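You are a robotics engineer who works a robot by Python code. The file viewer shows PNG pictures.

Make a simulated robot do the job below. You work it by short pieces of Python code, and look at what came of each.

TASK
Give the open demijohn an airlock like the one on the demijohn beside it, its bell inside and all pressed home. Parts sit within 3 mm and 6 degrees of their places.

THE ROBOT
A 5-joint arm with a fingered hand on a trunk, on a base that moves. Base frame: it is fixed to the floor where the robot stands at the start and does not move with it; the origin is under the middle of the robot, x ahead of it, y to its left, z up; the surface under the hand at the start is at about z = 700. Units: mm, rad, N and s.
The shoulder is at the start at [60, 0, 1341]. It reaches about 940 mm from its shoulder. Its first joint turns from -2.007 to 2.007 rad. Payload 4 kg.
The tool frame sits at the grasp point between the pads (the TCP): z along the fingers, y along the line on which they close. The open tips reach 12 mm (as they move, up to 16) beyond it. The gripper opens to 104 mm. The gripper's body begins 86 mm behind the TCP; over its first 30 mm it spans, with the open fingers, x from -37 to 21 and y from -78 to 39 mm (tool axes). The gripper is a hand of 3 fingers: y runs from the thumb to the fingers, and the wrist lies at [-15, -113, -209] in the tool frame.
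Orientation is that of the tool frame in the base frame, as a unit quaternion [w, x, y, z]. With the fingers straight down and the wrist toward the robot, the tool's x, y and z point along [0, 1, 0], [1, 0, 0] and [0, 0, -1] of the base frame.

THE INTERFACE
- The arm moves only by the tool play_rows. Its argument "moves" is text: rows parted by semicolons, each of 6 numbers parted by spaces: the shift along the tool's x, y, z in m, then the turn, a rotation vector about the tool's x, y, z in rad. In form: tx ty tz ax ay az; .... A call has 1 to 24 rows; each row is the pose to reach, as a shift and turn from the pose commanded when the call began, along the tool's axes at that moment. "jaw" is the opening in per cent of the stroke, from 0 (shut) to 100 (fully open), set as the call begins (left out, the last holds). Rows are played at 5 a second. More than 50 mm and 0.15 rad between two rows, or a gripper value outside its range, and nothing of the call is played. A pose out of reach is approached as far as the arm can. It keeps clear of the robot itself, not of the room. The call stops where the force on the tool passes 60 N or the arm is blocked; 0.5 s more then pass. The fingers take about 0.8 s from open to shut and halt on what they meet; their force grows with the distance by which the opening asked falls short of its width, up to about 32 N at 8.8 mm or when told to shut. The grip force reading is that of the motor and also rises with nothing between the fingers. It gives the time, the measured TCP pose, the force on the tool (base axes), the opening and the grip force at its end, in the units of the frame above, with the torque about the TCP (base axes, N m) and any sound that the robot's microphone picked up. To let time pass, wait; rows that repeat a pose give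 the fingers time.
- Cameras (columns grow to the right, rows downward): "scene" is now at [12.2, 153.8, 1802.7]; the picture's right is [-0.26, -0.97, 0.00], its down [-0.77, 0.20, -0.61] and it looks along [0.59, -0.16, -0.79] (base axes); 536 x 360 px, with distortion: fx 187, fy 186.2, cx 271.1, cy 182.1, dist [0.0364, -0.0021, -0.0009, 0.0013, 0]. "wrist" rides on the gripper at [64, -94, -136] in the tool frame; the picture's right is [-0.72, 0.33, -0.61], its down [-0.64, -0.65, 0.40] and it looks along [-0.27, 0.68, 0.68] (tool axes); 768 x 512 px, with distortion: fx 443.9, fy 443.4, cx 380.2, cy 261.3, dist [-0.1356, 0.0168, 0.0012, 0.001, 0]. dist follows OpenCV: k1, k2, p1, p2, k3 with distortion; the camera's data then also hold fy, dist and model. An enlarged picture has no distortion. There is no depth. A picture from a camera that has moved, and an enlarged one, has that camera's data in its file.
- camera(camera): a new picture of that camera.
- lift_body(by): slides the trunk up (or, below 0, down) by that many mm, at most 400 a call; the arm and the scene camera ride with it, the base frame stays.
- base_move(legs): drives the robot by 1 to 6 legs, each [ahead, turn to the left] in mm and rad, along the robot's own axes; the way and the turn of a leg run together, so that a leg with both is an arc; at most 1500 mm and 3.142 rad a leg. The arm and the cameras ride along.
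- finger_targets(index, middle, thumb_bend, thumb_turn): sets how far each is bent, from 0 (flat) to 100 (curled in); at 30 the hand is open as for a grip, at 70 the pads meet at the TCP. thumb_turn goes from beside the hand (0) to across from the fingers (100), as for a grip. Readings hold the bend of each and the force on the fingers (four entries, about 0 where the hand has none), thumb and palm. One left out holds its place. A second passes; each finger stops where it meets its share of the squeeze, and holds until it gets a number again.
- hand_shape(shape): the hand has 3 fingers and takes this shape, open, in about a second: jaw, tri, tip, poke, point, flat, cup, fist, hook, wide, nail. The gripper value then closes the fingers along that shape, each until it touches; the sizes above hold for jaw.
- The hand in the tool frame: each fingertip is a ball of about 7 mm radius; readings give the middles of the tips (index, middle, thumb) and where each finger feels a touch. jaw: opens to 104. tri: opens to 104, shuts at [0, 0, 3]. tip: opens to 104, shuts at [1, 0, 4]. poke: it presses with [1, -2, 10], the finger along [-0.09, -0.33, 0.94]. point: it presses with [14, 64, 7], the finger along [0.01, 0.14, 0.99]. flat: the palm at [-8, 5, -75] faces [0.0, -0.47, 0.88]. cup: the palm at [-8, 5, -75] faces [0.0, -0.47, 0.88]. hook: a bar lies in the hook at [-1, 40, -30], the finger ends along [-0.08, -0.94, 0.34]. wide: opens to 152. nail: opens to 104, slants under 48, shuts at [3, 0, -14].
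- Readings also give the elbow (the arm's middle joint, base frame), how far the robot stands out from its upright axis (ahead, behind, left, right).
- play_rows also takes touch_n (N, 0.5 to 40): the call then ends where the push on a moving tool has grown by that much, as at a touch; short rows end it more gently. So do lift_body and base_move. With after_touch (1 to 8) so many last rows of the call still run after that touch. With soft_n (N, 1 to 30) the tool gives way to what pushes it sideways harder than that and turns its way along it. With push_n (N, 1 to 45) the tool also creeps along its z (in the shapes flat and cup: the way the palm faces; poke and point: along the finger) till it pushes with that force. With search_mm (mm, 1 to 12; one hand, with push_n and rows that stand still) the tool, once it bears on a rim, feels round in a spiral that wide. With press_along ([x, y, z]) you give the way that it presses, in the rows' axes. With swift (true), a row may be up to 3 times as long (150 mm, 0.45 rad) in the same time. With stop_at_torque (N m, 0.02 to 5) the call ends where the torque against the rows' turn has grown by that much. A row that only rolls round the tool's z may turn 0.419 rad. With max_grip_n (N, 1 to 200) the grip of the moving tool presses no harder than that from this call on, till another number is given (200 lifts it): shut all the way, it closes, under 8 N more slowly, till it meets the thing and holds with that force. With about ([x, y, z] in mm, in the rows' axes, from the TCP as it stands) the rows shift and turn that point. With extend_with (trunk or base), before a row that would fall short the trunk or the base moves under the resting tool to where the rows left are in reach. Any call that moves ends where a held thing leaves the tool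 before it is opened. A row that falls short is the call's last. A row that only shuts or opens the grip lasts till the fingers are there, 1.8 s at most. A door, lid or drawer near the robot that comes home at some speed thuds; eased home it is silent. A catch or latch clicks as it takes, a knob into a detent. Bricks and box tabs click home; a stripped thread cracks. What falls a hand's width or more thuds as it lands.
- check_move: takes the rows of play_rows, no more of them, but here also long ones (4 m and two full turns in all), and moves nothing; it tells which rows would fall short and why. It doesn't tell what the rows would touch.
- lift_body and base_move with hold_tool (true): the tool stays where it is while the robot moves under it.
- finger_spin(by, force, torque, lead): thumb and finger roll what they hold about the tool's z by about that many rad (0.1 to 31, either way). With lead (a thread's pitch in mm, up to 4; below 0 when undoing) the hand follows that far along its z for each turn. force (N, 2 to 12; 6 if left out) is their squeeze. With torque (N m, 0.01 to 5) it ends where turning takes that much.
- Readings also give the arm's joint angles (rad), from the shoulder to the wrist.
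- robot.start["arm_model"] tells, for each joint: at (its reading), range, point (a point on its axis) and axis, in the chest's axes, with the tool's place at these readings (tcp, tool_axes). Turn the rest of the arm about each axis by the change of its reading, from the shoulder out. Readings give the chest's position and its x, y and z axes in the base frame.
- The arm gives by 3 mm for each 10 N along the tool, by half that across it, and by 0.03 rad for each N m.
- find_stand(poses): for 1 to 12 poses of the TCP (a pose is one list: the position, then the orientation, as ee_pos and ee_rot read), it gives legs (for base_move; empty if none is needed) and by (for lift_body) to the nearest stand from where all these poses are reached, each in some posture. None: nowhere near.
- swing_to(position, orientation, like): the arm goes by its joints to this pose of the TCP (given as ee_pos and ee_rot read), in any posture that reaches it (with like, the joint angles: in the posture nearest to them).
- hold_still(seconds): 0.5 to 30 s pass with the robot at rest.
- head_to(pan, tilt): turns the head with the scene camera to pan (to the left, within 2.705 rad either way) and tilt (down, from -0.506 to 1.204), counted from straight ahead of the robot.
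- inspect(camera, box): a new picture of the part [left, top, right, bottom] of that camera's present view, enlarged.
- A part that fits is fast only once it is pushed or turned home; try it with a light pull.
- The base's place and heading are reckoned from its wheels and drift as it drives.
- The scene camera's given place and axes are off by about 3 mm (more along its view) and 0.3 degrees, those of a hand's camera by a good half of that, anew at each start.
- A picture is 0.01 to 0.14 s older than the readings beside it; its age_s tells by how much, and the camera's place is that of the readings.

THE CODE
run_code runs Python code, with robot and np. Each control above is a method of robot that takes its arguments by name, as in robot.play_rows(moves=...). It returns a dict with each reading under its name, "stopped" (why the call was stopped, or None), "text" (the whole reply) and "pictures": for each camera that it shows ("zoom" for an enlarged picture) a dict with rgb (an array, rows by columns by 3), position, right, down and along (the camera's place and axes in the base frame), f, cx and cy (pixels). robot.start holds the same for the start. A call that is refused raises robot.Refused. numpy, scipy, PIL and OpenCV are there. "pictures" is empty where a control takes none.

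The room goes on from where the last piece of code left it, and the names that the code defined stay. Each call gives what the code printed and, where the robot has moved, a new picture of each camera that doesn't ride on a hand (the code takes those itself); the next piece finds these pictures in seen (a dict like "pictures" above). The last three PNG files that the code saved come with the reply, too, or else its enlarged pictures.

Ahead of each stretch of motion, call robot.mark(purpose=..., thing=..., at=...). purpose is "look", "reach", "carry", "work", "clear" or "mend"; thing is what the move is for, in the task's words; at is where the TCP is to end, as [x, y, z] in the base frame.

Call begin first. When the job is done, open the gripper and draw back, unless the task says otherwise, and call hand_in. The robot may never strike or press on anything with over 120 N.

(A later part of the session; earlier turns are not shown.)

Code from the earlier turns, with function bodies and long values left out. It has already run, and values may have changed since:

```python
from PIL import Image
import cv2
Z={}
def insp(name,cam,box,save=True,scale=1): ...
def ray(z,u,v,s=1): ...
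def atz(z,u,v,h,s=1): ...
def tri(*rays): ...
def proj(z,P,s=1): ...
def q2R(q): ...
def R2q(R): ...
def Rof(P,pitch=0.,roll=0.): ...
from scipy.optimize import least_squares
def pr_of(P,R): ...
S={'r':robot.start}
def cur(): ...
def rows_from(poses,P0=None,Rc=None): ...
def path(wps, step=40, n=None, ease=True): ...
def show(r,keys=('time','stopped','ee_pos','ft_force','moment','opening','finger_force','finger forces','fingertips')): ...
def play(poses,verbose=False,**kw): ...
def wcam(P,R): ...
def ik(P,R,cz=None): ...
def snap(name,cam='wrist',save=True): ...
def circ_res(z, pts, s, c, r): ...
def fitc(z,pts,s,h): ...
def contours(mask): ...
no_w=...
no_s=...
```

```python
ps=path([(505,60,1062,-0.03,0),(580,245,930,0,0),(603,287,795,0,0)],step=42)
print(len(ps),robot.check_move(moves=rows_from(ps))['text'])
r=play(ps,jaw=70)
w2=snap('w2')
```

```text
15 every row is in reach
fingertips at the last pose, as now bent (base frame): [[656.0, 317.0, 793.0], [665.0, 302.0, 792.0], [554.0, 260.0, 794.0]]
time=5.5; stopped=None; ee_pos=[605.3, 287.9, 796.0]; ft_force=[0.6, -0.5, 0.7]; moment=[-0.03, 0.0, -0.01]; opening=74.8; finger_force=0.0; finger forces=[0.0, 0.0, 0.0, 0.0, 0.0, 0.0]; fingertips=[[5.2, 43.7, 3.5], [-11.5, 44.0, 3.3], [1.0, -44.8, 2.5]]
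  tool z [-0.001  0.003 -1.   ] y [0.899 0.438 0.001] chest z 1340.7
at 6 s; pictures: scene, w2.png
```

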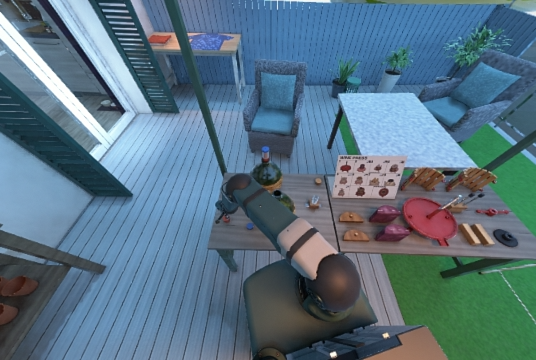

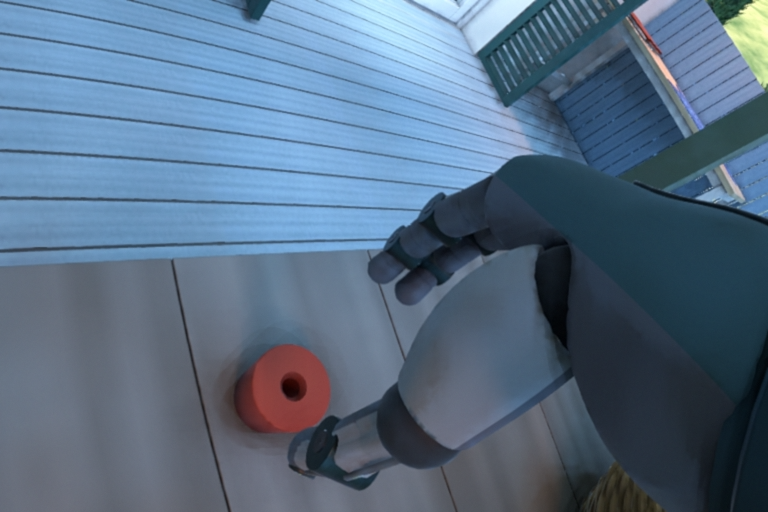

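```python
insp('bung_w','wrist',[215,330,365,450],scale=1.5)
insp('body_s2','scene',[300,190,330,213],scale=2)
insp('tips_w','wrist',[340,200,490,320],scale=1.5)
```

```text
bung_w (512, 768, 3) {'position': array([492.4, 301.9, 931.7]), 'right': array([ 0.609, -0.504,  0.613]), 'down': array([-0.303, -0.861, -0.408]), 'along': array([ 0.733,  0.063, -0.677]), 'f': np.float64(1766.9), 'cx': np.float64(758.8), 'cy': np.float64(-274.7), 'age_s': np.float64(0.03)}
body_s2 (357, 536, 3) {'position': array([  12.3,  154.2, 1802.7]), 'right': array([-0.255, -0.967,  0.   ]), 'down': array([-0.767,  0.202, -0.609]), 'along': array([ 0.589, -0.156, -0.793]), 'f': np.float64(2893.0), 'cx': np.float64(-408.2), 'cy': np.float64(-122.5), 'age_s': np.float64(0.052)}
tips_w (512, 768, 3) {'position': array([492.4, 301.9, 931.7]), 'right': array([ 0.609, -0.504,  0.613]), 'down': array([-0.303, -0.861, -0.408]), 'along': array([ 0.733,  0.063, -0.677]), 'f': np.float64(1872.4), 'cx': np.float64(234.9), 'cy': np.float64(261.7), 'age_s': np.float64(0.03)}
at 6 s; pictures: bung_w.png, body_s2.png, tips_w.png
```

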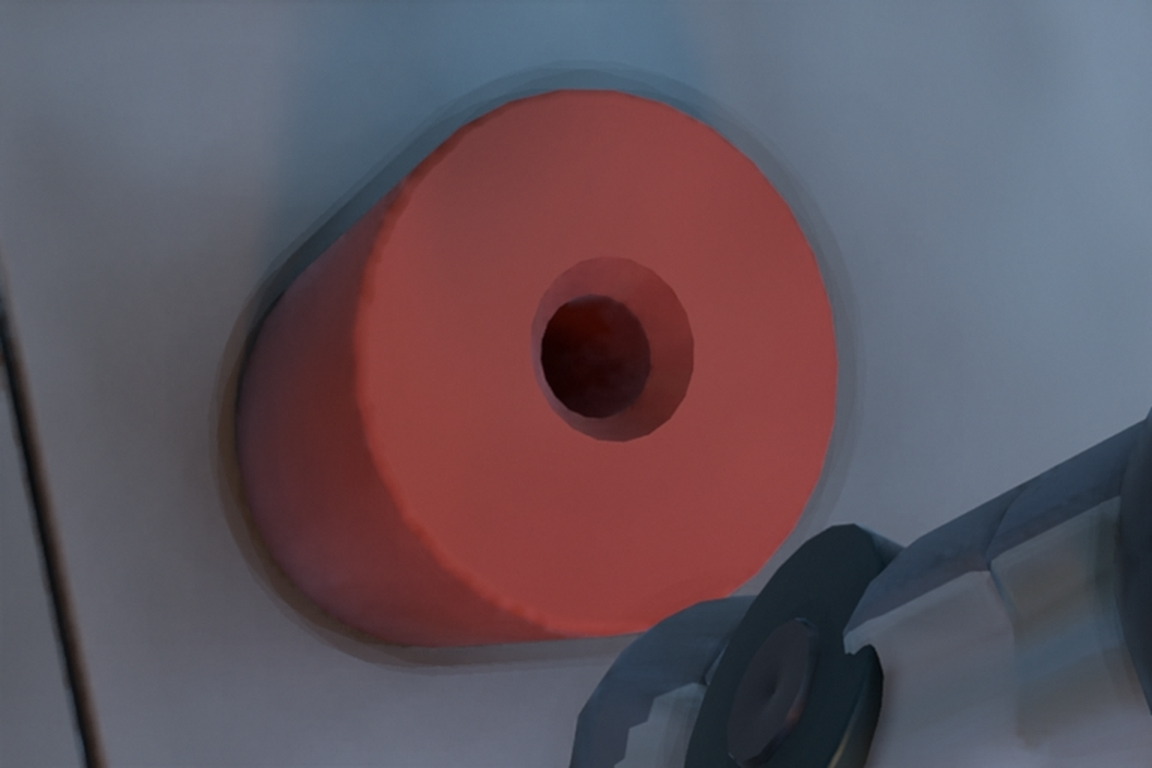

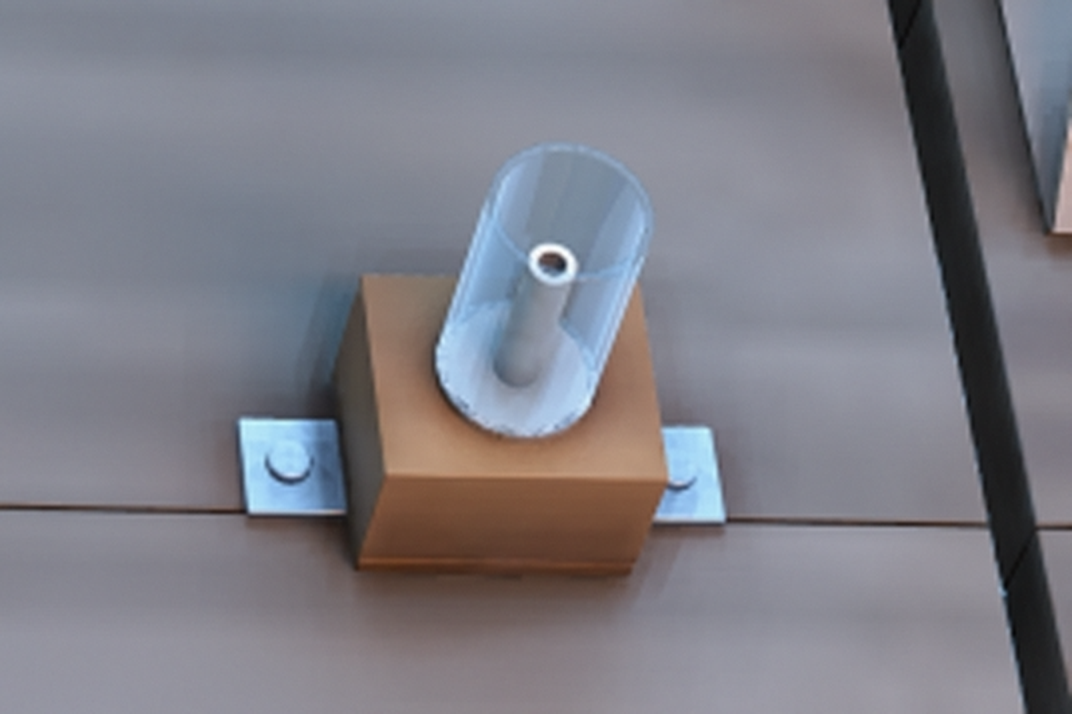

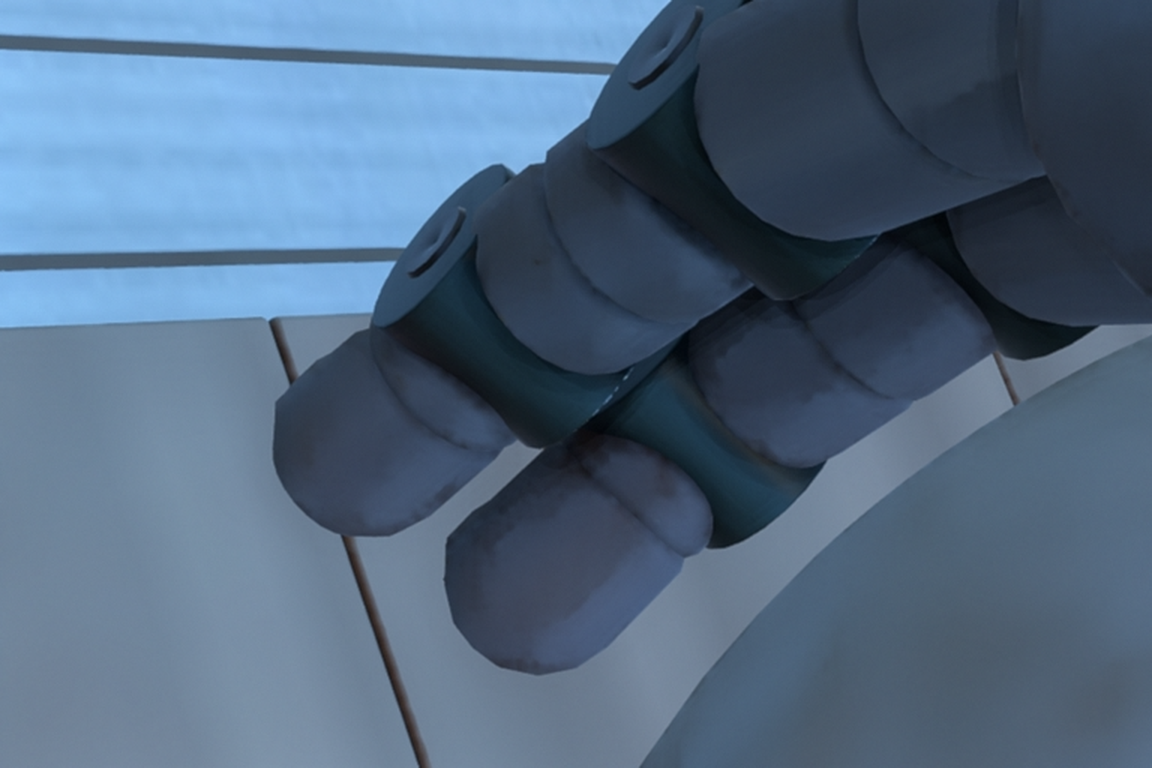

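```python
bt_w=[(565,90),(620,92),(670,105),(715,130),(757,165),(795,213),(820,266),(834,322),(837,380),(828,440),(808,500),(778,552),(590,637),(555,632),(510,613),(465,580),(420,535),(385,478),(363,410),(356,335),(368,260),(398,192),(462,128),(510,103)]
bh_w=[(604,257),(632,260),(660,275),(682,303),(693,342),(691,380),(677,412),(654,433),(625,441),(592,436),(560,416),(538,380),(531,335),(540,298),(570,268)]
bb_w=[(262,320),(245,362),(237,410),(238,460),(250,510),(272,560),(305,600),(350,630),(395,645)]
bt_s=[(255,214),(290,221),(315,243),(326,278),(316,315),(285,343),(238,355),(200,347),(176,324),(169,292),(180,257),(210,227)]
bb_s=[(330,325),(322,356),(297,381),(262,392),(230,385),(210,369)]
for h in [725,730,735,740,745]:
    print(h,fitc(Z['bung_w'],bt_w,1.5,h),fitc(Z['bung_w'],bh_w,1.5,h),fitc(Z['left'],bt_s,2,h))
for h in [695,700,705,710]:
    print(h,fitc(Z['bung_w'],bb_w,1.5,h),fitc(Z['left'],bb_s,2,h))
P,R=cur()
tp=np.array(S['r']['fingertips'])@R.T+P
print(proj(Z['tips_w'],tp[:2],1.5),proj(w2,tp))
```

```text
725 (array([610.76 , 282.838,  22.715]), 0.14554410333888645) (array([611.153, 282.814,   7.756]), 0.07986382860594105) (array([609.984, 290.781,  22.17 ]), 0.29253416255547743)
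730 (array([607.897, 283.299,  22.165]), 0.1420097820267322) (array([608.28 , 283.276,   7.568]), 0.07793076389860203) (array([607.211, 290.145,  22.067]), 0.2911592005510623)
735 (array([605.033, 283.76 ,  21.616]), 0.138476540199546) (array([605.407, 283.738,   7.381]), 0.0759978200245211) (array([604.437, 289.51 ,  21.964]), 0.2897844359488734)
740 (array([602.17 , 284.221,  21.067]), 0.13494436076148236) (array([602.535, 284.199,   7.193]), 0.07406499055077828) (array([601.663, 288.874,  21.861]), 0.28840988509471266)
745 (array([599.307, 284.683,  20.517]), 0.131413224670832) (array([599.662, 284.661,   7.006]), 0.07213227022728211) (array([598.89 , 288.239,  21.759]), 0.2870355485301783)
695 (array([609.567, 283.054,  19.679]), 0.08700221882543858) (array([609.328, 291.026,  18.269]), 0.12934419127621)
700 (array([607.092, 283.453,  19.263]), 0.08516353967718096) (array([606.633, 290.406,  18.186]), 0.12875855758148283)
705 (array([604.616, 283.851,  18.847]), 0.08332494617994857) (array([603.938, 289.787,  18.104]), 0.12817295403346055)
710 (array([602.141, 284.249,  18.431]), 0.08148643355635392) (array([601.242, 289.167,  18.021]), 0.1275873813241876)
[[367.443 431.616]
 [531.089 571.095]] [[382.546 267.428]
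 [408.391 289.429]
 [307.998 448.366]]
at 6 s; pictures: none, as the robot has not moved
```

```python
ni_w=[(521,128),(576,128),(637,143),(694,168),(740,204),(778,252),(808,300),(822,348),(823,397),(808,450),(785,488),(742,520),(700,534),(640,539),(583,532),(520,510),(460,467),(415,415),(385,355),(372,305),(373,255),(396,200),(428,163),(476,138)]
print('neck inner',fitc(Z['neck_w1'],ni_w,1.5,986))
rw=Z['ref_w1']
cap_top=[(700,8),(735,18),(775,48),(815,90),(850,137),(871,180),(874,205),(862,219),(840,217),(800,192),(760,155),(722,110),(694,65),(681,30)]
for h in [1055,1060,1065,1070,1075]:
    print(h,atz(rw,781,108,h,1.5),fitc(rw,cap_top,1.5,h), atz(Z['ref'],521,174,h,2), np.linalg.norm(atz(Z['ref'],450,176,h,2)-atz(Z['ref'],594,174,h,2))/2)
def fit_hr(z,pts,s,cxy,h0,r0):
    so=least_squares(lambda x:circ_res(z,pts,s,np.array([cxy[0],cxy[1],x[0]]),x[1]),[h0,r0]); return so.x,np.std(so.fun)
c=atz(rw,781,108,1066,1.5)
print('cap bottom',fit_hr(rw,[(630,90),(636,122),(655,155),(690,197),(730,238),(770,264),(800,277),(818,274)],1.5,c,1050,20))
print('bung top',fit_hr(rw,[(470,326),(447,330),(437,355),(445,395),(475,440),(520,485),(570,513),(610,517),(631,500),(630,475)],1.5,c,1000,22))
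print('neck top',fit_hr(rw,[(410,374),(380,376),(360,392),(358,425),(375,470),(410,520),(460,570),(510,600),(555,611),(590,597),(601,570)],1.5,c,986,26))
print('body bottom',fit_hr(rw,[(458,360),(462,390),(485,430),(520,465),(560,490),(595,499),(612,492)],1.5,c,1000,17))
print('bell bottom',fit_hr(rw,[(495,370),(500,395),(520,422),(550,447),(580,459),(600,455)],1.5,c,1000,12))
```

```text
neck inner (array([540.72 , -21.786,  20.975]), 0.12219928635355737)
1055 [ 848.011  -29.42  1055.   ] (array([845.993, -29.82 ,  22.898]), 0.8656455370470423) [ 816.484  -23.215 1055.   ] 20.65076489437176
1060 [ 831.817  -27.846 1060.   ] (array([829.872, -28.23 ,  22.113]), 0.8354432677258672) [ 811.106  -22.032 1060.   ] 20.512669636284492
1065 [ 815.622  -26.272 1065.   ] (array([813.751, -26.641,  21.328]), 0.8052639867140265) [ 805.727  -20.848 1065.   ] 20.374574378197224
1070 [ 799.428  -24.698 1070.   ] (array([797.629, -25.051,  20.543]), 0.7751079767917124) [ 800.349  -19.664 1070.   ] 20.23647912010994
1075 [ 783.234  -23.123 1075.   ] (array([781.508, -23.462,  19.757]), 0.7449768778336852) [ 794.971  -18.48  1075.   ] 20.098383862022672
cap bottom (array([1052.386,   20.775]), np.float64(0.27982128346102225))
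bung top (array([996.546,  21.625]), np.float64(0.44988807622162547))
neck top (array([979.381,  26.987]), np.float64(0.4549739868978446))
body bottom (array([997.044,  17.253]), np.float64(0.2561737707619634))
bell bottom (array([1000.318,   11.649]), np.float64(0.3217930037999289))
at 6 s; pictures: none, as the robot has not moved
```

```python
def tcp_for(c,off):
    # TCP such that the point 'off' (tool frame) lies at c
    P=np.array(c,float)
    for _ in range(4): P=np.array(c,float)-Rof(P)@np.array(off,float)
    return P
G=tcp_for([606.6,283.5,731.5],[-2,0,-2.0]); print(G)
robot.mark(purpose='reach',thing='bung of the airlock',at=G.round(1).tolist())
r=play(path([tuple(G)],n=5),jaw=62)
w3=snap('w3')
z=insp('bung_w3','wrist',[270,260,470,440],scale=1.5)
```

```text
[605.717 285.295 729.5  ]
time=7.0; stopped=None; ee_pos=[607.4, 284.3, 730.1]; ft_force=[0.0, 0.3, 1.0]; moment=[-0.01, 0.0, 0.03]; opening=65.2; finger_force=0.0; finger forces=[0.0, 0.0, 0.0, 0.0, 0.1, 0.0]; fingertips=[[6.7, 39.5, 3.8], [-11.4, 39.2, 5.1], [-0.4, -38.8, 2.3]]
  tool z [ 0.001  0.002 -1.   ] y [0.899 0.438 0.002] chest z 1340.7
bung_w3 (512, 768, 3) {'position': array([494.1, 298.6, 865.1]), 'right': array([ 0.607, -0.504,  0.614]), 'down': array([-0.305, -0.862, -0.405]), 'along': array([ 0.733,  0.058, -0.677]), 'f': np.float64(1223.6), 'cx': np.float64(413.7), 'cy': np.float64(3.5), 'age_s': np.float64(0.052)}
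at 7 s; pictures: scene, w3.png, bung_w3.png
```

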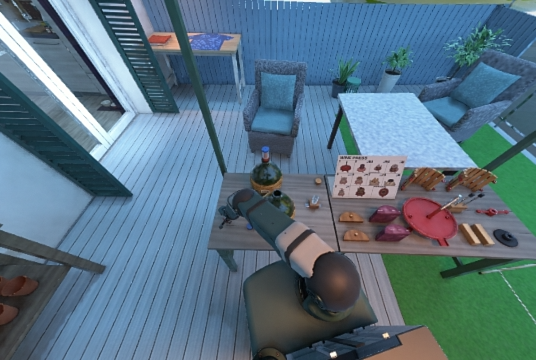

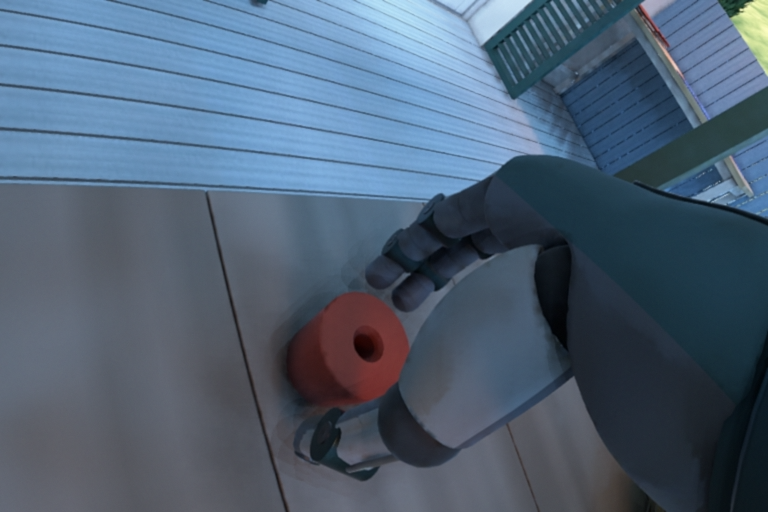

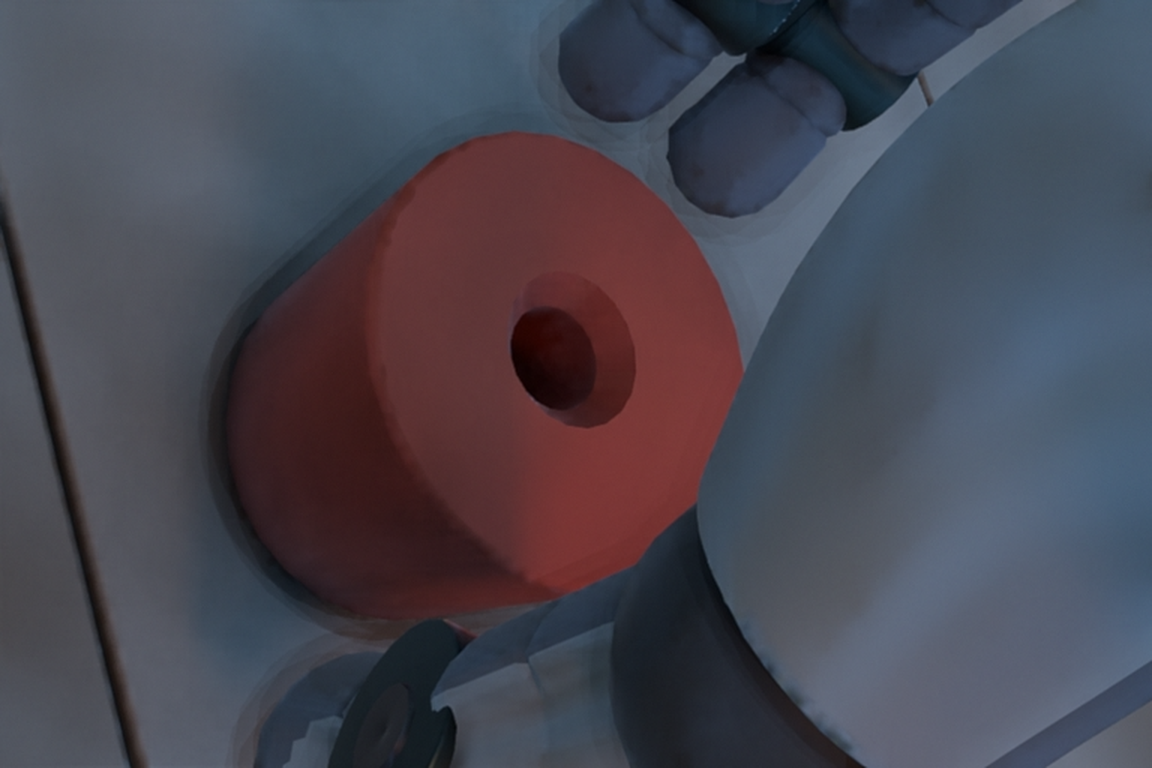

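```python
bt3=[(515,132),(555,138),(595,152),(635,180),(670,215),(700,255),(724,303),(740,355),(520,572),(475,535),(432,485),(398,425),(376,360),(370,295),(383,230),(410,185),(445,153),(480,137)]
bh3=[(560,271),(585,277),(610,297),(628,328),(635,365),(630,398),(612,420),(588,428),(560,420),(533,398),(513,362),(512,325),(528,285)]
bb3=[(250,335),(232,375),(227,420),(232,470),(247,515),(272,558),(305,590),(345,612)]
for h in [728,730,732,734,736]:
    print(h,fitc(Z['bung_w3'],bt3,1.5,h),fitc(Z['bung_w3'],bh3,1.5,h),fitc(Z['bung_w'],bh_w,1.5,h))
for h in [698,700,702]:
    print(h,fitc(Z['bung_w3'],bb3,1.5,h),fitc(Z['bung_w'],bb_w,1.5,h))
```

```text
728 (array([611.431, 283.025,  22.186]), 0.25499991729891697) (array([612.001, 282.582,   7.683]), 0.11263467358326754) (array([609.429, 283.091,   7.643]), 0.07870397526547604)
730 (array([609.719, 283.251,  21.863]), 0.2512151203262271) (array([610.281, 282.815,   7.571]), 0.11099088702686138) (array([608.28 , 283.276,   7.568]), 0.07793076389860203)
732 (array([608.008, 283.477,  21.54 ]), 0.24743260605152861) (array([608.561, 283.049,   7.458]), 0.10934712489025) (array([607.131, 283.461,   7.493]), 0.07715757241834371)
734 (array([606.296, 283.703,  21.217]), 0.2436523530622075) (array([606.841, 283.283,   7.346]), 0.107703387230844) (array([605.982, 283.645,   7.418]), 0.07638439953242618)
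736 (array([604.585, 283.93 ,  20.893]), 0.23987443024693156) (array([605.121, 283.516,   7.234]), 0.10605967529012644) (array([604.833, 283.83 ,   7.343]), 0.07561124493637175)
698 (array([608.801, 282.722,  18.959]), 0.06599636043219023) (array([608.082, 283.293,  19.43 ]), 0.08589900074971199)
700 (array([607.428, 282.912,  18.732]), 0.06520632532131533) (array([607.092, 283.453,  19.263]), 0.08516353967718096)
702 (array([606.055, 283.102,  18.505]), 0.06441629770131442) (array([606.102, 283.612,  19.097]), 0.08442809240451274)
at 7 s; pictures: none, as the robot has not moved
```

```python
P,R=cur()
G=np.array([606.2,284.6,731.5])
r=play([(G,Rof(G))]*2,jaw=0,max_grip_n=25,verbose=True)
z=insp('bung_w4','wrist',[270,260,470,440],scale=1.5)
```

```text
time: 7.8
ee_pos: [605.5, 283.4, 731.3]
ee_rot: [0.001, 0.528, 0.849, -0.002]
ft_force: [0.0, -0.3, -0.4]
moment: [0.03, 0.01, -0.03]
opening: 48.1
finger_force: 0.1
shape: jaw
bend: [53.0, 53.0, 52.0, 100.0]
finger forces: [0.0, 0.0, 0.0, 0.0, 0.0, 0.1]
fingertips: [[6.0, 29.2, 3.8], [-10.7, 29.6, 4.0], [-0.1, -33.3, 3.2]]
joint angles: [-0.454, 1.721, 0.0, 1.023, 0.0, -0.248, -0.007]
elbow: [356.4, 146.7, 1253.0]
joints allow a turn about the tool's z of: [0.0, 0.0]
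trunk travel left (down, up): [-854.0, 136.0]
robot x, y, heading: [-0.7, -3.5, -0.002]
stands out: [672.0, 286.0, 326.0, 326.0]
chest position: [-0.3, 0.0, 1340.7]
chest axes: [[1.0, 0.0, -0.0001], [0.0, 1.0, -0.0002], [0.0001, 0.0002, 1.0]]
head pan, tilt: [-0.258, 0.916]
bung_w4 (512, 768, 3) {'position': array([495.1, 300.3, 867.1]), 'right': array([ 0.611, -0.497,  0.616]), 'down': array([-0.301, -0.866, -0.4  ]), 'along': array([ 0.733,  0.059, -0.678]), 'f': np.float64(1223.6), 'cx': np.float64(413.7), 'cy': np.float64(3.5), 'age_s': np.float64(0.055)}
at 8 s; pictures: scene, bung_w4.png
```

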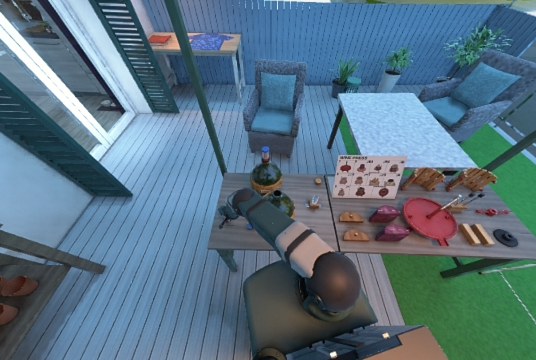

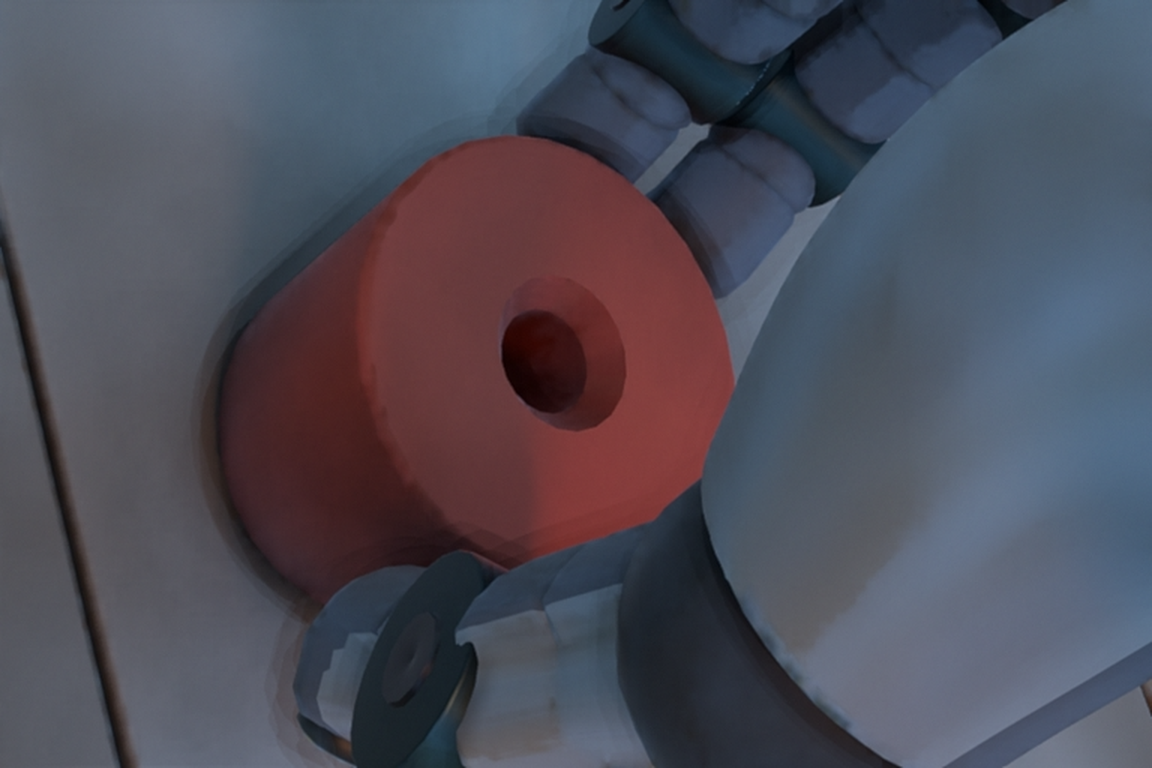

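```python
r=robot.hold_still(seconds=0.5); S['r']=r; print(r['text'])
z=insp('bung_w4','wrist',[270,260,470,440],scale=1.5)
```

```text
time: 8.6
ee_pos: [605.4, 283.3, 731.2]
ee_rot: [0.001, 0.528, 0.849, -0.002]
ft_force: [-0.4, 0.2, 0.3]
mean force: [0.51, 0.09, 0.11]
moment: [-0.02, 0.05, -0.01]
opening: 31.2
finger_force: 17.6
shape: jaw
bend: [58.0, 59.0, 56.0, 100.0]
finger forces: [7.0, 2.5, 0.1, 0.0, 9.6, 0.0]
fingertips: [[5.7, 23.1, 4.0], [-10.8, 21.4, 4.1], [0.1, -27.5, 4.5]]
touch: [[5.5, 18.0, 4.6], [-8.8, 16.3, 4.7], [0.8, -21.6, 3.7]]
joint angles: [-0.454, 1.721, 0.0, 1.023, 0.0, -0.248, -0.007]
elbow: [356.4, 146.7, 1253.0]
trunk travel left (down, up): [-854.0, 136.0]
robot x, y, heading: [-0.7, -3.5, -0.002]
stands out: [667.0, 286.0, 326.0, 326.0]
chest position: [-0.3, 0.0, 1340.7]
chest axes: [[1.0, 0.0, -0.0001], [0.0, 1.0, -0.0002], [0.0001, 0.0002, 1.0]]
head pan, tilt: [-0.258, 0.916]
bung_w4 (512, 768, 3) {'position': array([495. , 300.2, 867. ]), 'right': array([ 0.611, -0.497,  0.616]), 'down': array([-0.301, -0.866, -0.4  ]), 'along': array([ 0.732,  0.059, -0.678]), 'f': np.float64(1223.6), 'cx': np.float64(413.7), 'cy': np.float64(3.5), 'age_s': np.float64(0.034)}
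at 9 s; pictures: scene, bung_w4.png
```

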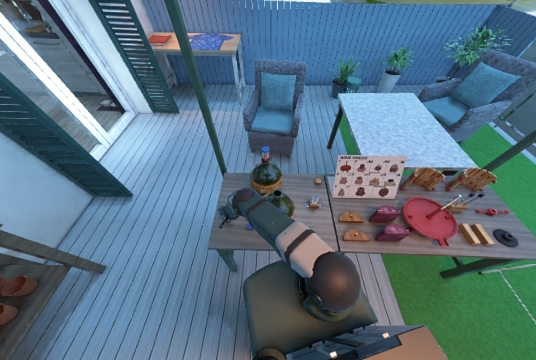

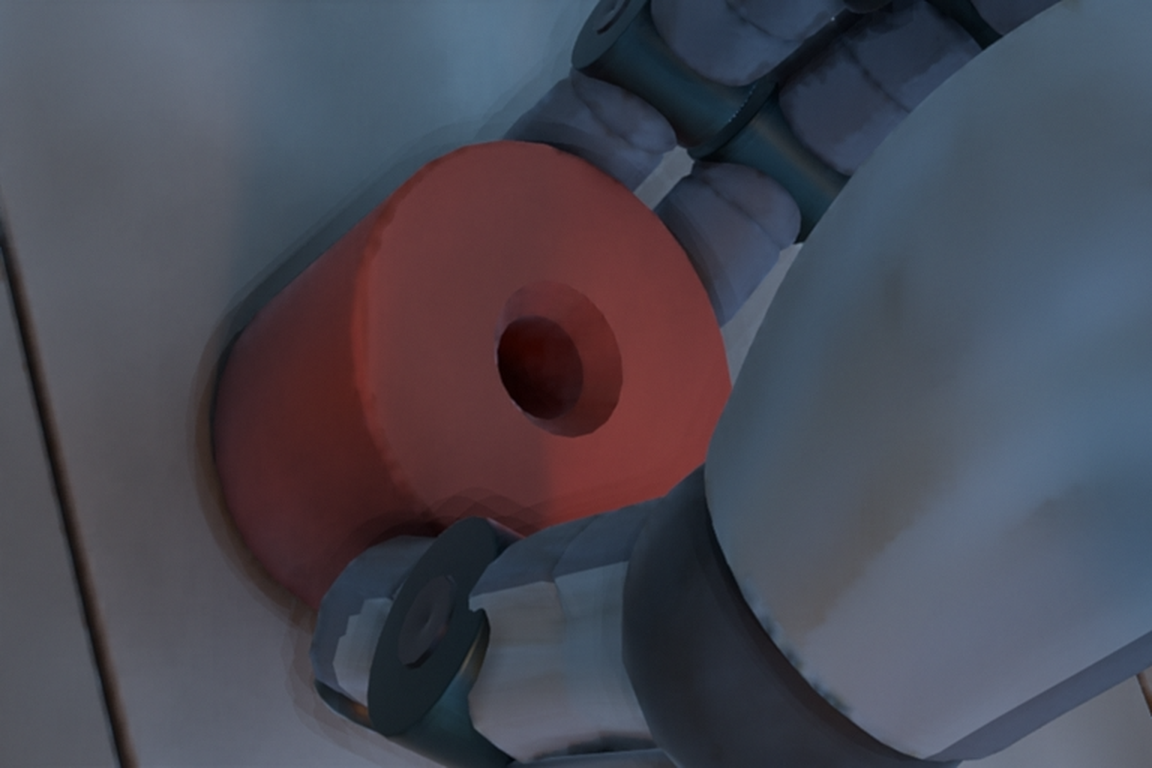

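```python
NECK=np.array([540.7,-21.8,986.])
T=tcp_for(NECK+[0,0,14],[0.3,-1.6,30]); print(T)
robot.mark(purpose='carry',thing='bung of the airlock',at=(T-[0,0,29]).round(1).tolist())
ps=path([(605,283,790),(590,215,970),(556,60,1052),(T[0],T[1]+4,1045),tuple(T)],step=40)
for p,R in ps: print(p)
print(len(ps),robot.check_move(moves=rows_from(ps))['text'])
r=play(ps,verbose=True)
w5=snap('w5')
z=insp('bung_w5','wrist',[225,260,465,460],scale=1.5)
```

```text
[ 542.272  -22.222 1030.   ]
[605.352 283.266 749.466]
[605.044 283.035 786.008]
[604.138 280.006 822.384]
[602.241 271.671 857.906]
[599.6   259.486 892.258]
[596.293 244.053 925.219]
[592.25  225.294 956.313]
[587.09  202.033 983.956]
[ 580.773  174.405 1007.004]
[ 573.893  144.131 1026.27 ]
[ 566.699  111.659 1041.379]
[ 559.407   77.126 1050.664]
[ 552.35    41.325 1051.724]
[ 545.572    5.463 1049.652]
[ 542.272  -19.717 1042.549]
[ 542.272  -22.222 1030.   ]
16 every row is in reach
fingertips at the last pose, as now bent (base frame): [[567.0, -18.0, 1025.0], [564.0, -35.0, 1025.0], [516.0, -20.0, 1025.0]]
time: 10.7
ee_pos: [592.7, 232.5, 946.8]
ee_rot: [0.002, 0.559, 0.829, 0.003]
ft_force: [-0.4, -0.4, -0.6]
moment: [-0.01, 0.01, -0.04]
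opening: 9.6
finger_force: 25.1
shape: jaw
bend: [71.0, 72.0, 67.0, 100.0]
finger forces: [0.0, 0.0, 0.0, 0.0, 0.0, 0.0]
fingertips: [[4.9, 6.1, 2.1], [-10.8, 4.7, 0.1], [0.6, -0.9, -1.4]]
joint angles: [-0.384, 1.045, 0.0, 1.758, 0.0, -0.316, 0.0]
elbow: [346.4, 117.8, 1478.7]
joints allow a turn about the tool's z of: [0.0, 0.0]
trunk travel left (down, up): [-854.0, 136.0]
robot x, y, heading: [-0.6, -3.5, -0.002]
stands out: [646.0, 286.0, 326.0, 326.0]
chest position: [0.6, 0.1, 1340.3]
chest axes: [[1.0, 0.0, -0.0005], [0.0, 1.0, -0.0008], [0.0005, 0.0008, 1.0]]
head pan, tilt: [-0.258, 0.916]
heard: thud
stopped in row 9: the held thing left the tool; the commanded pose is now the measured one
bung_w5 (512, 768, 3) {'position': array([ 482.3,  254.8, 1082.7]), 'right': array([ 0.566, -0.547,  0.617]), 'down': array([-0.362, -0.837, -0.41 ]), 'along': array([ 0.741,  0.009, -0.672]), 'f': np.float64(1084.2), 'cx': np.float64(475.9), 'cy': np.float64(3.3), 'age_s': np.float64(0.034)}
at 12 s; pictures: scene, w5.png, bung_w5.png
```

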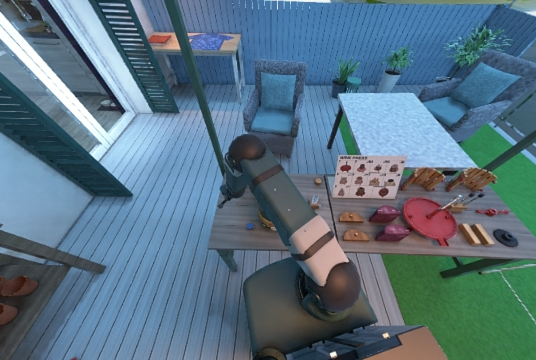

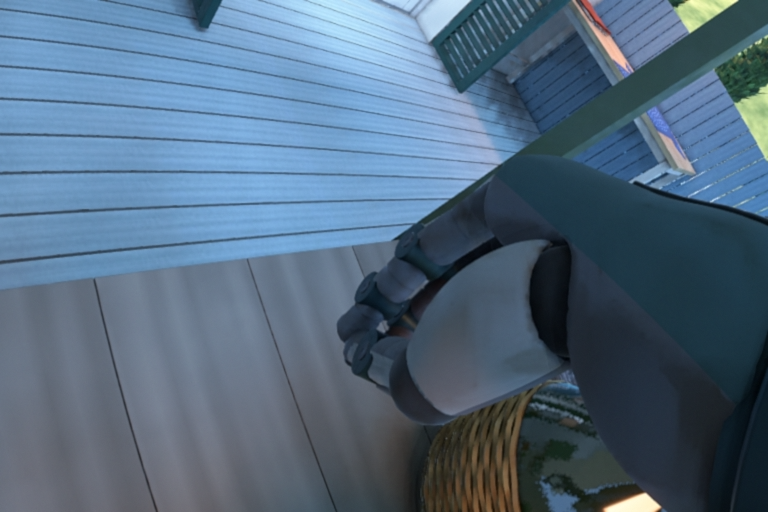

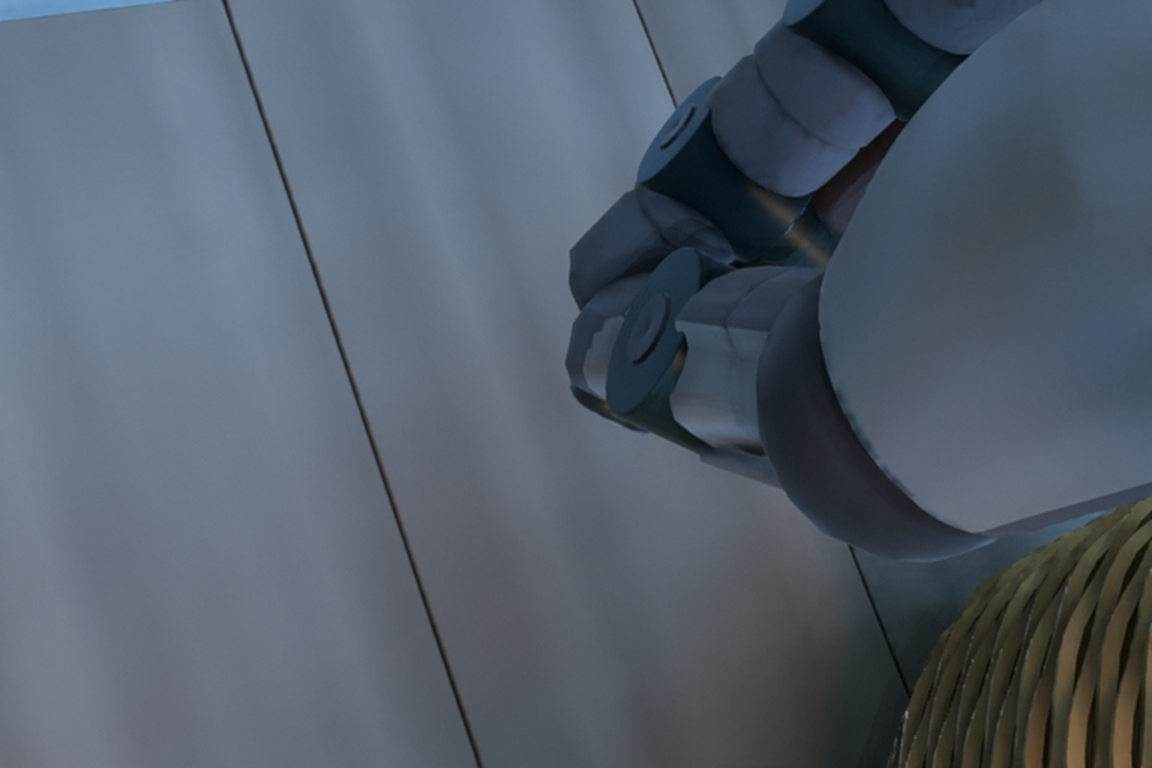

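```python
insp('lost_s','scene',[190,150,290,255],scale=2)
insp('lost_s2','scene',[140,160,380,340],scale=2)
insp('lost_w','wrist',[350,240,500,360],scale=1.5)
```

```text
lost_s (357, 536, 3) {'position': array([  12.3,  154. , 1802.7]), 'right': array([-0.255, -0.967,  0.   ]), 'down': array([-0.767,  0.202, -0.609]), 'along': array([ 0.589, -0.156, -0.793]), 'f': np.float64(636.1), 'cx': np.float64(372.9), 'cy': np.float64(109.4), 'age_s': np.float64(0.034)}
lost_s2 (357, 536, 3) {'position': array([  12.3,  154. , 1802.7]), 'right': array([-0.255, -0.967,  0.   ]), 'down': array([-0.767,  0.202, -0.609]), 'along': array([ 0.589, -0.156, -0.793]), 'f': np.float64(376.8), 'cx': np.float64(289.9), 'cy': np.float64(44.6), 'age_s': np.float64(0.034)}
lost_w (512, 768, 3) {'position': array([ 482.4,  254.9, 1082.6]), 'right': array([ 0.566, -0.547,  0.617]), 'down': array([-0.362, -0.837, -0.41 ]), 'along': array([ 0.74 ,  0.009, -0.672]), 'f': np.float64(1864.7), 'cx': np.float64(192.2), 'cy': np.float64(90.5), 'age_s': np.float64(0.046)}
at 15 s; pictures: lost_s.png, lost_s2.png, lost_w.png
```

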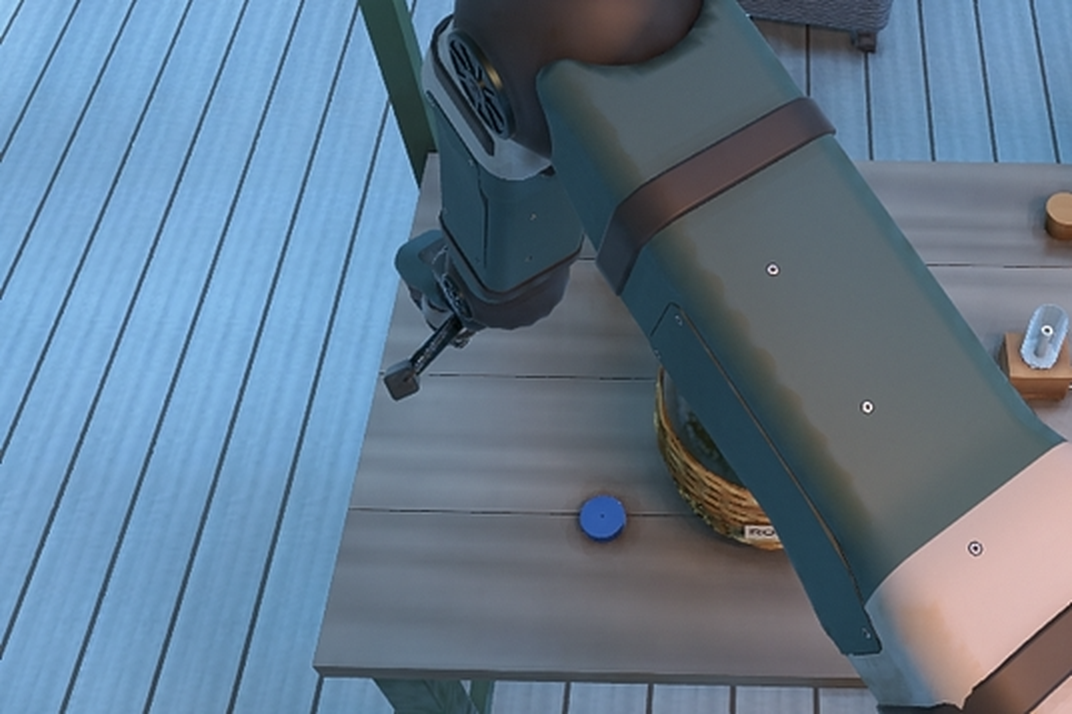

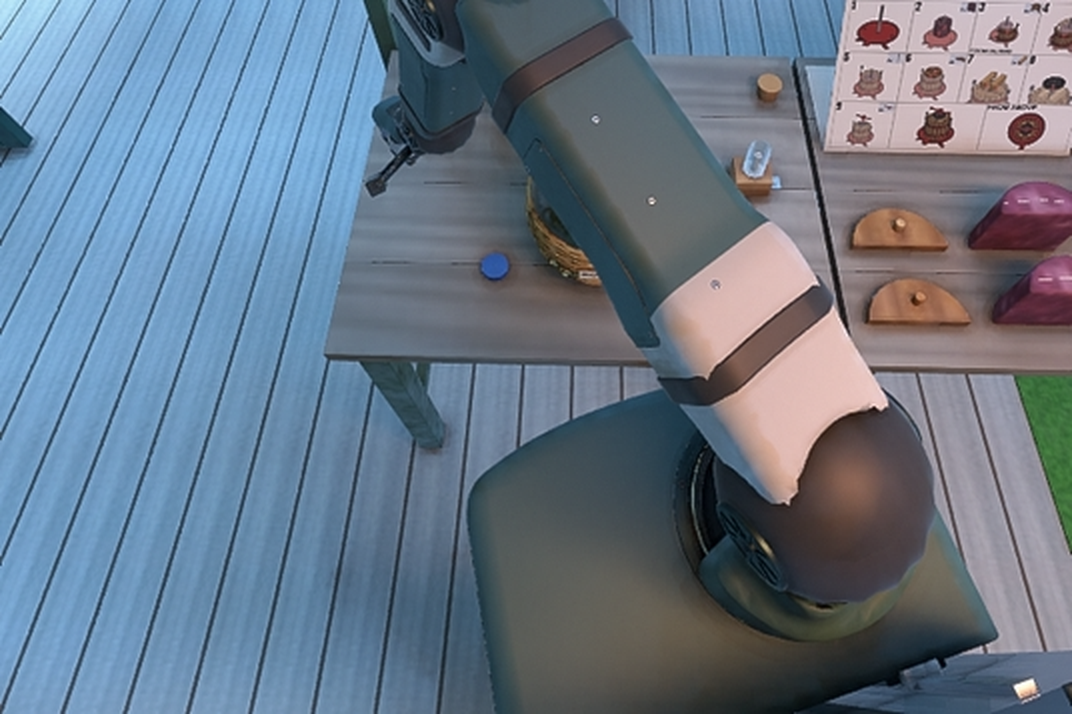

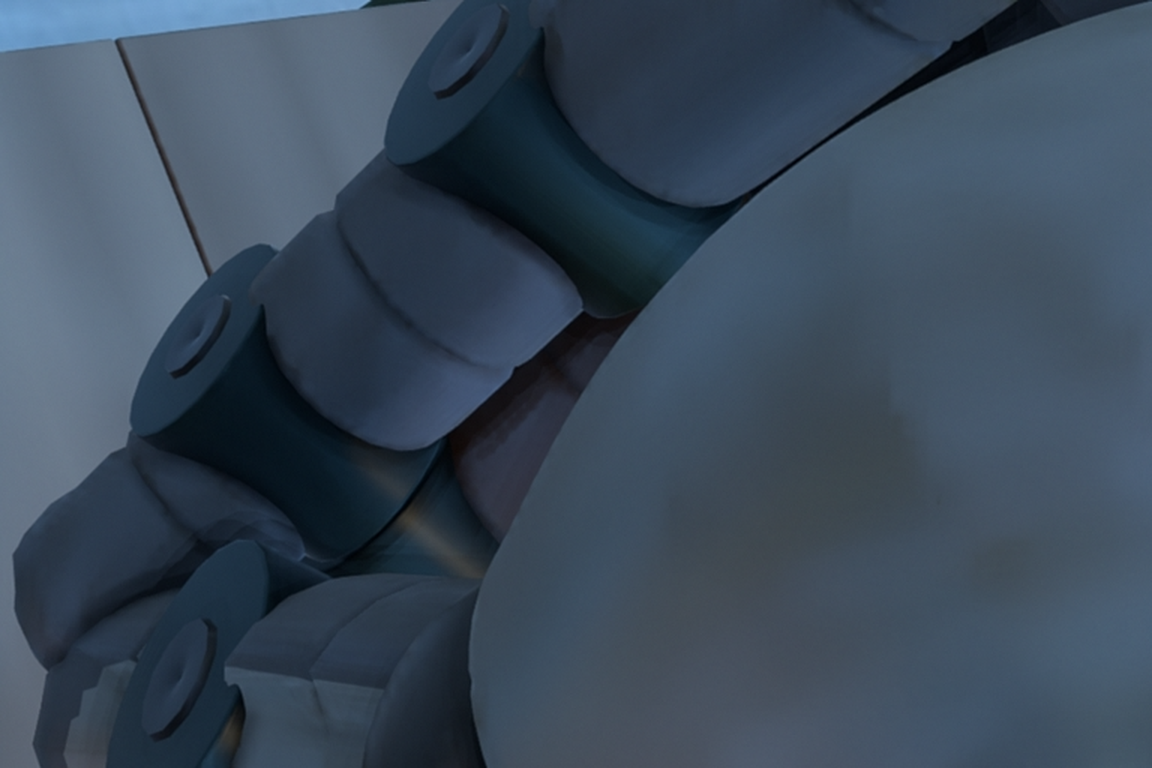

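```python
s=snap('s6','scene',save=False); w6=snap('w6')
insp('q1','scene',[60,120,260,300],scale=2)
insp('q2','scene',[200,60,380,220],scale=2)
```

```text
q1 (357, 536, 3) {'position': array([  12.3,  154. , 1802.7]), 'right': array([-0.255, -0.967,  0.   ]), 'down': array([-0.767,  0.202, -0.609]), 'along': array([ 0.589, -0.156, -0.793]), 'f': np.float64(373.1), 'cx': np.float64(482.1), 'cy': np.float64(123.8), 'age_s': np.float64(0.034)}
q2 (357, 536, 3) {'position': array([  12.3,  154. , 1802.7]), 'right': array([-0.255, -0.967,  0.   ]), 'down': array([-0.767,  0.202, -0.609]), 'along': array([ 0.589, -0.156, -0.793]), 'f': np.float64(421.5), 'cx': np.float64(226.8), 'cy': np.float64(271.6), 'age_s': np.float64(0.034)}
at 15 s; pictures: w6.png, q1.png, q2.png
```

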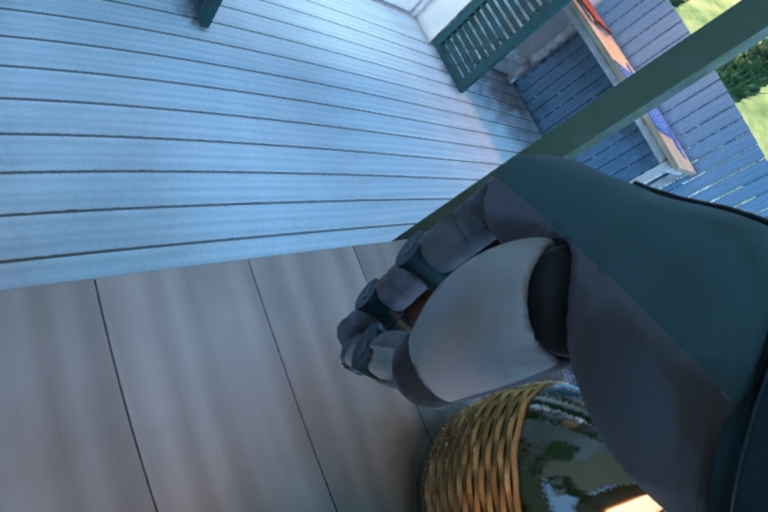

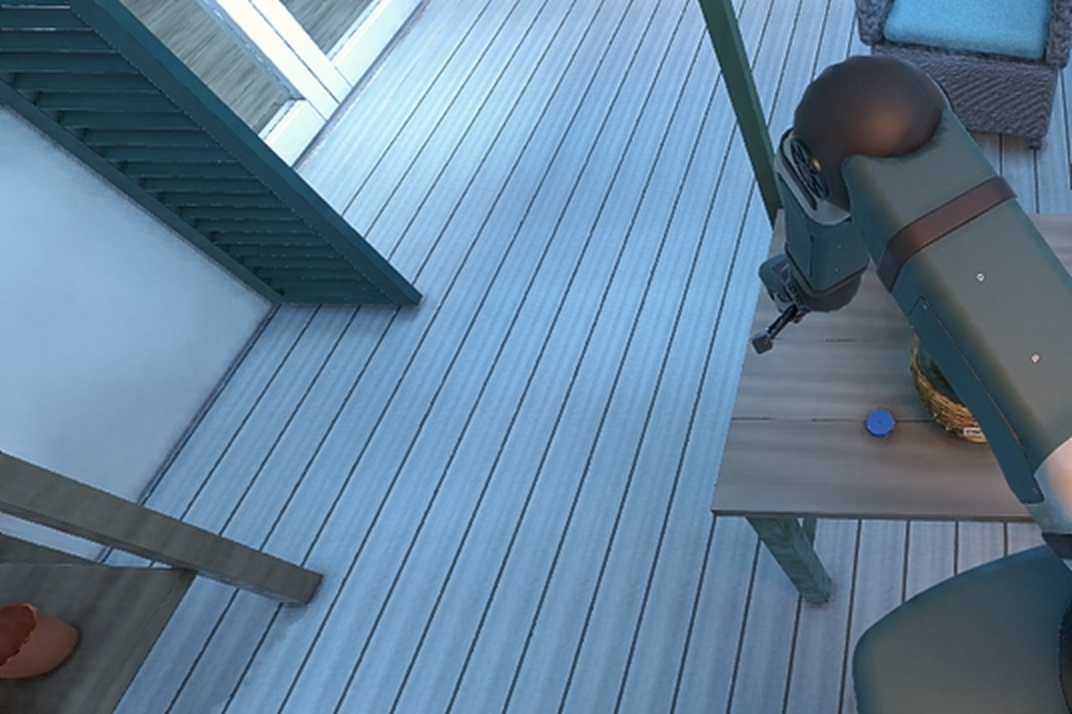

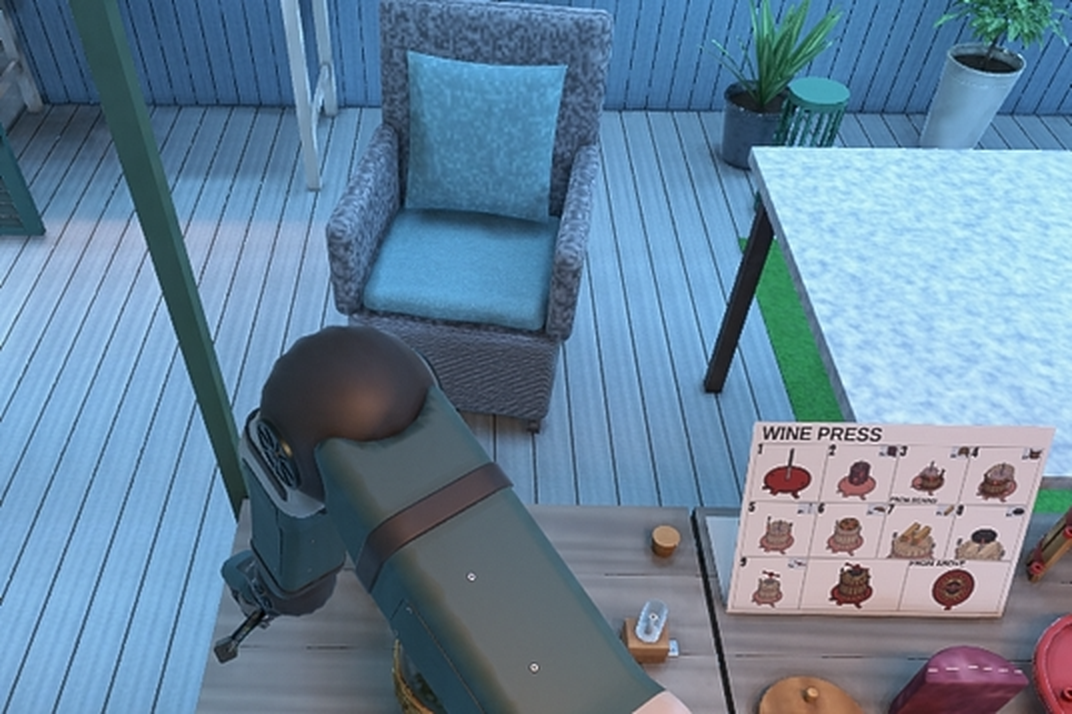

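```python
robot.mark(purpose='mend',thing='dropped bung of the airlock',at=[520,350,960])
r=play(path([(520,350,960)],step=40),jaw=75)
w7=snap('w7')
insp('lost_s','scene',[190,150,330,255],scale=2)
```

```text
time=17.1; stopped=None; ee_pos=[518.2, 349.8, 960.0]; ft_force=[0.0, -0.1, 0.5]; moment=[0.03, -0.03, -0.01]; opening=76.0; finger_force=0.2; finger forces=[0.0, 0.0, 0.0, 0.0, 0.0, 0.1]; fingertips=[[6.4, 45.9, 3.6], [-10.4, 46.0, 4.2], [0.1, -47.8, 2.7]]
  tool z [ 0.001  0.002 -1.   ] y [0.812 0.584 0.002] chest z 1341.2
lost_s (357, 536, 3) {'position': array([  12.3,  154. , 1802.7]), 'right': array([-0.255, -0.967,  0.   ]), 'down': array([-0.767,  0.202, -0.609]), 'along': array([ 0.589, -0.156, -0.793]), 'f': np.float64(636.1), 'cx': np.float64(305.5), 'cy': np.float64(109.4), 'age_s': np.float64(0.023)}
at 17 s; pictures: scene, w7.png, lost_s.png
```

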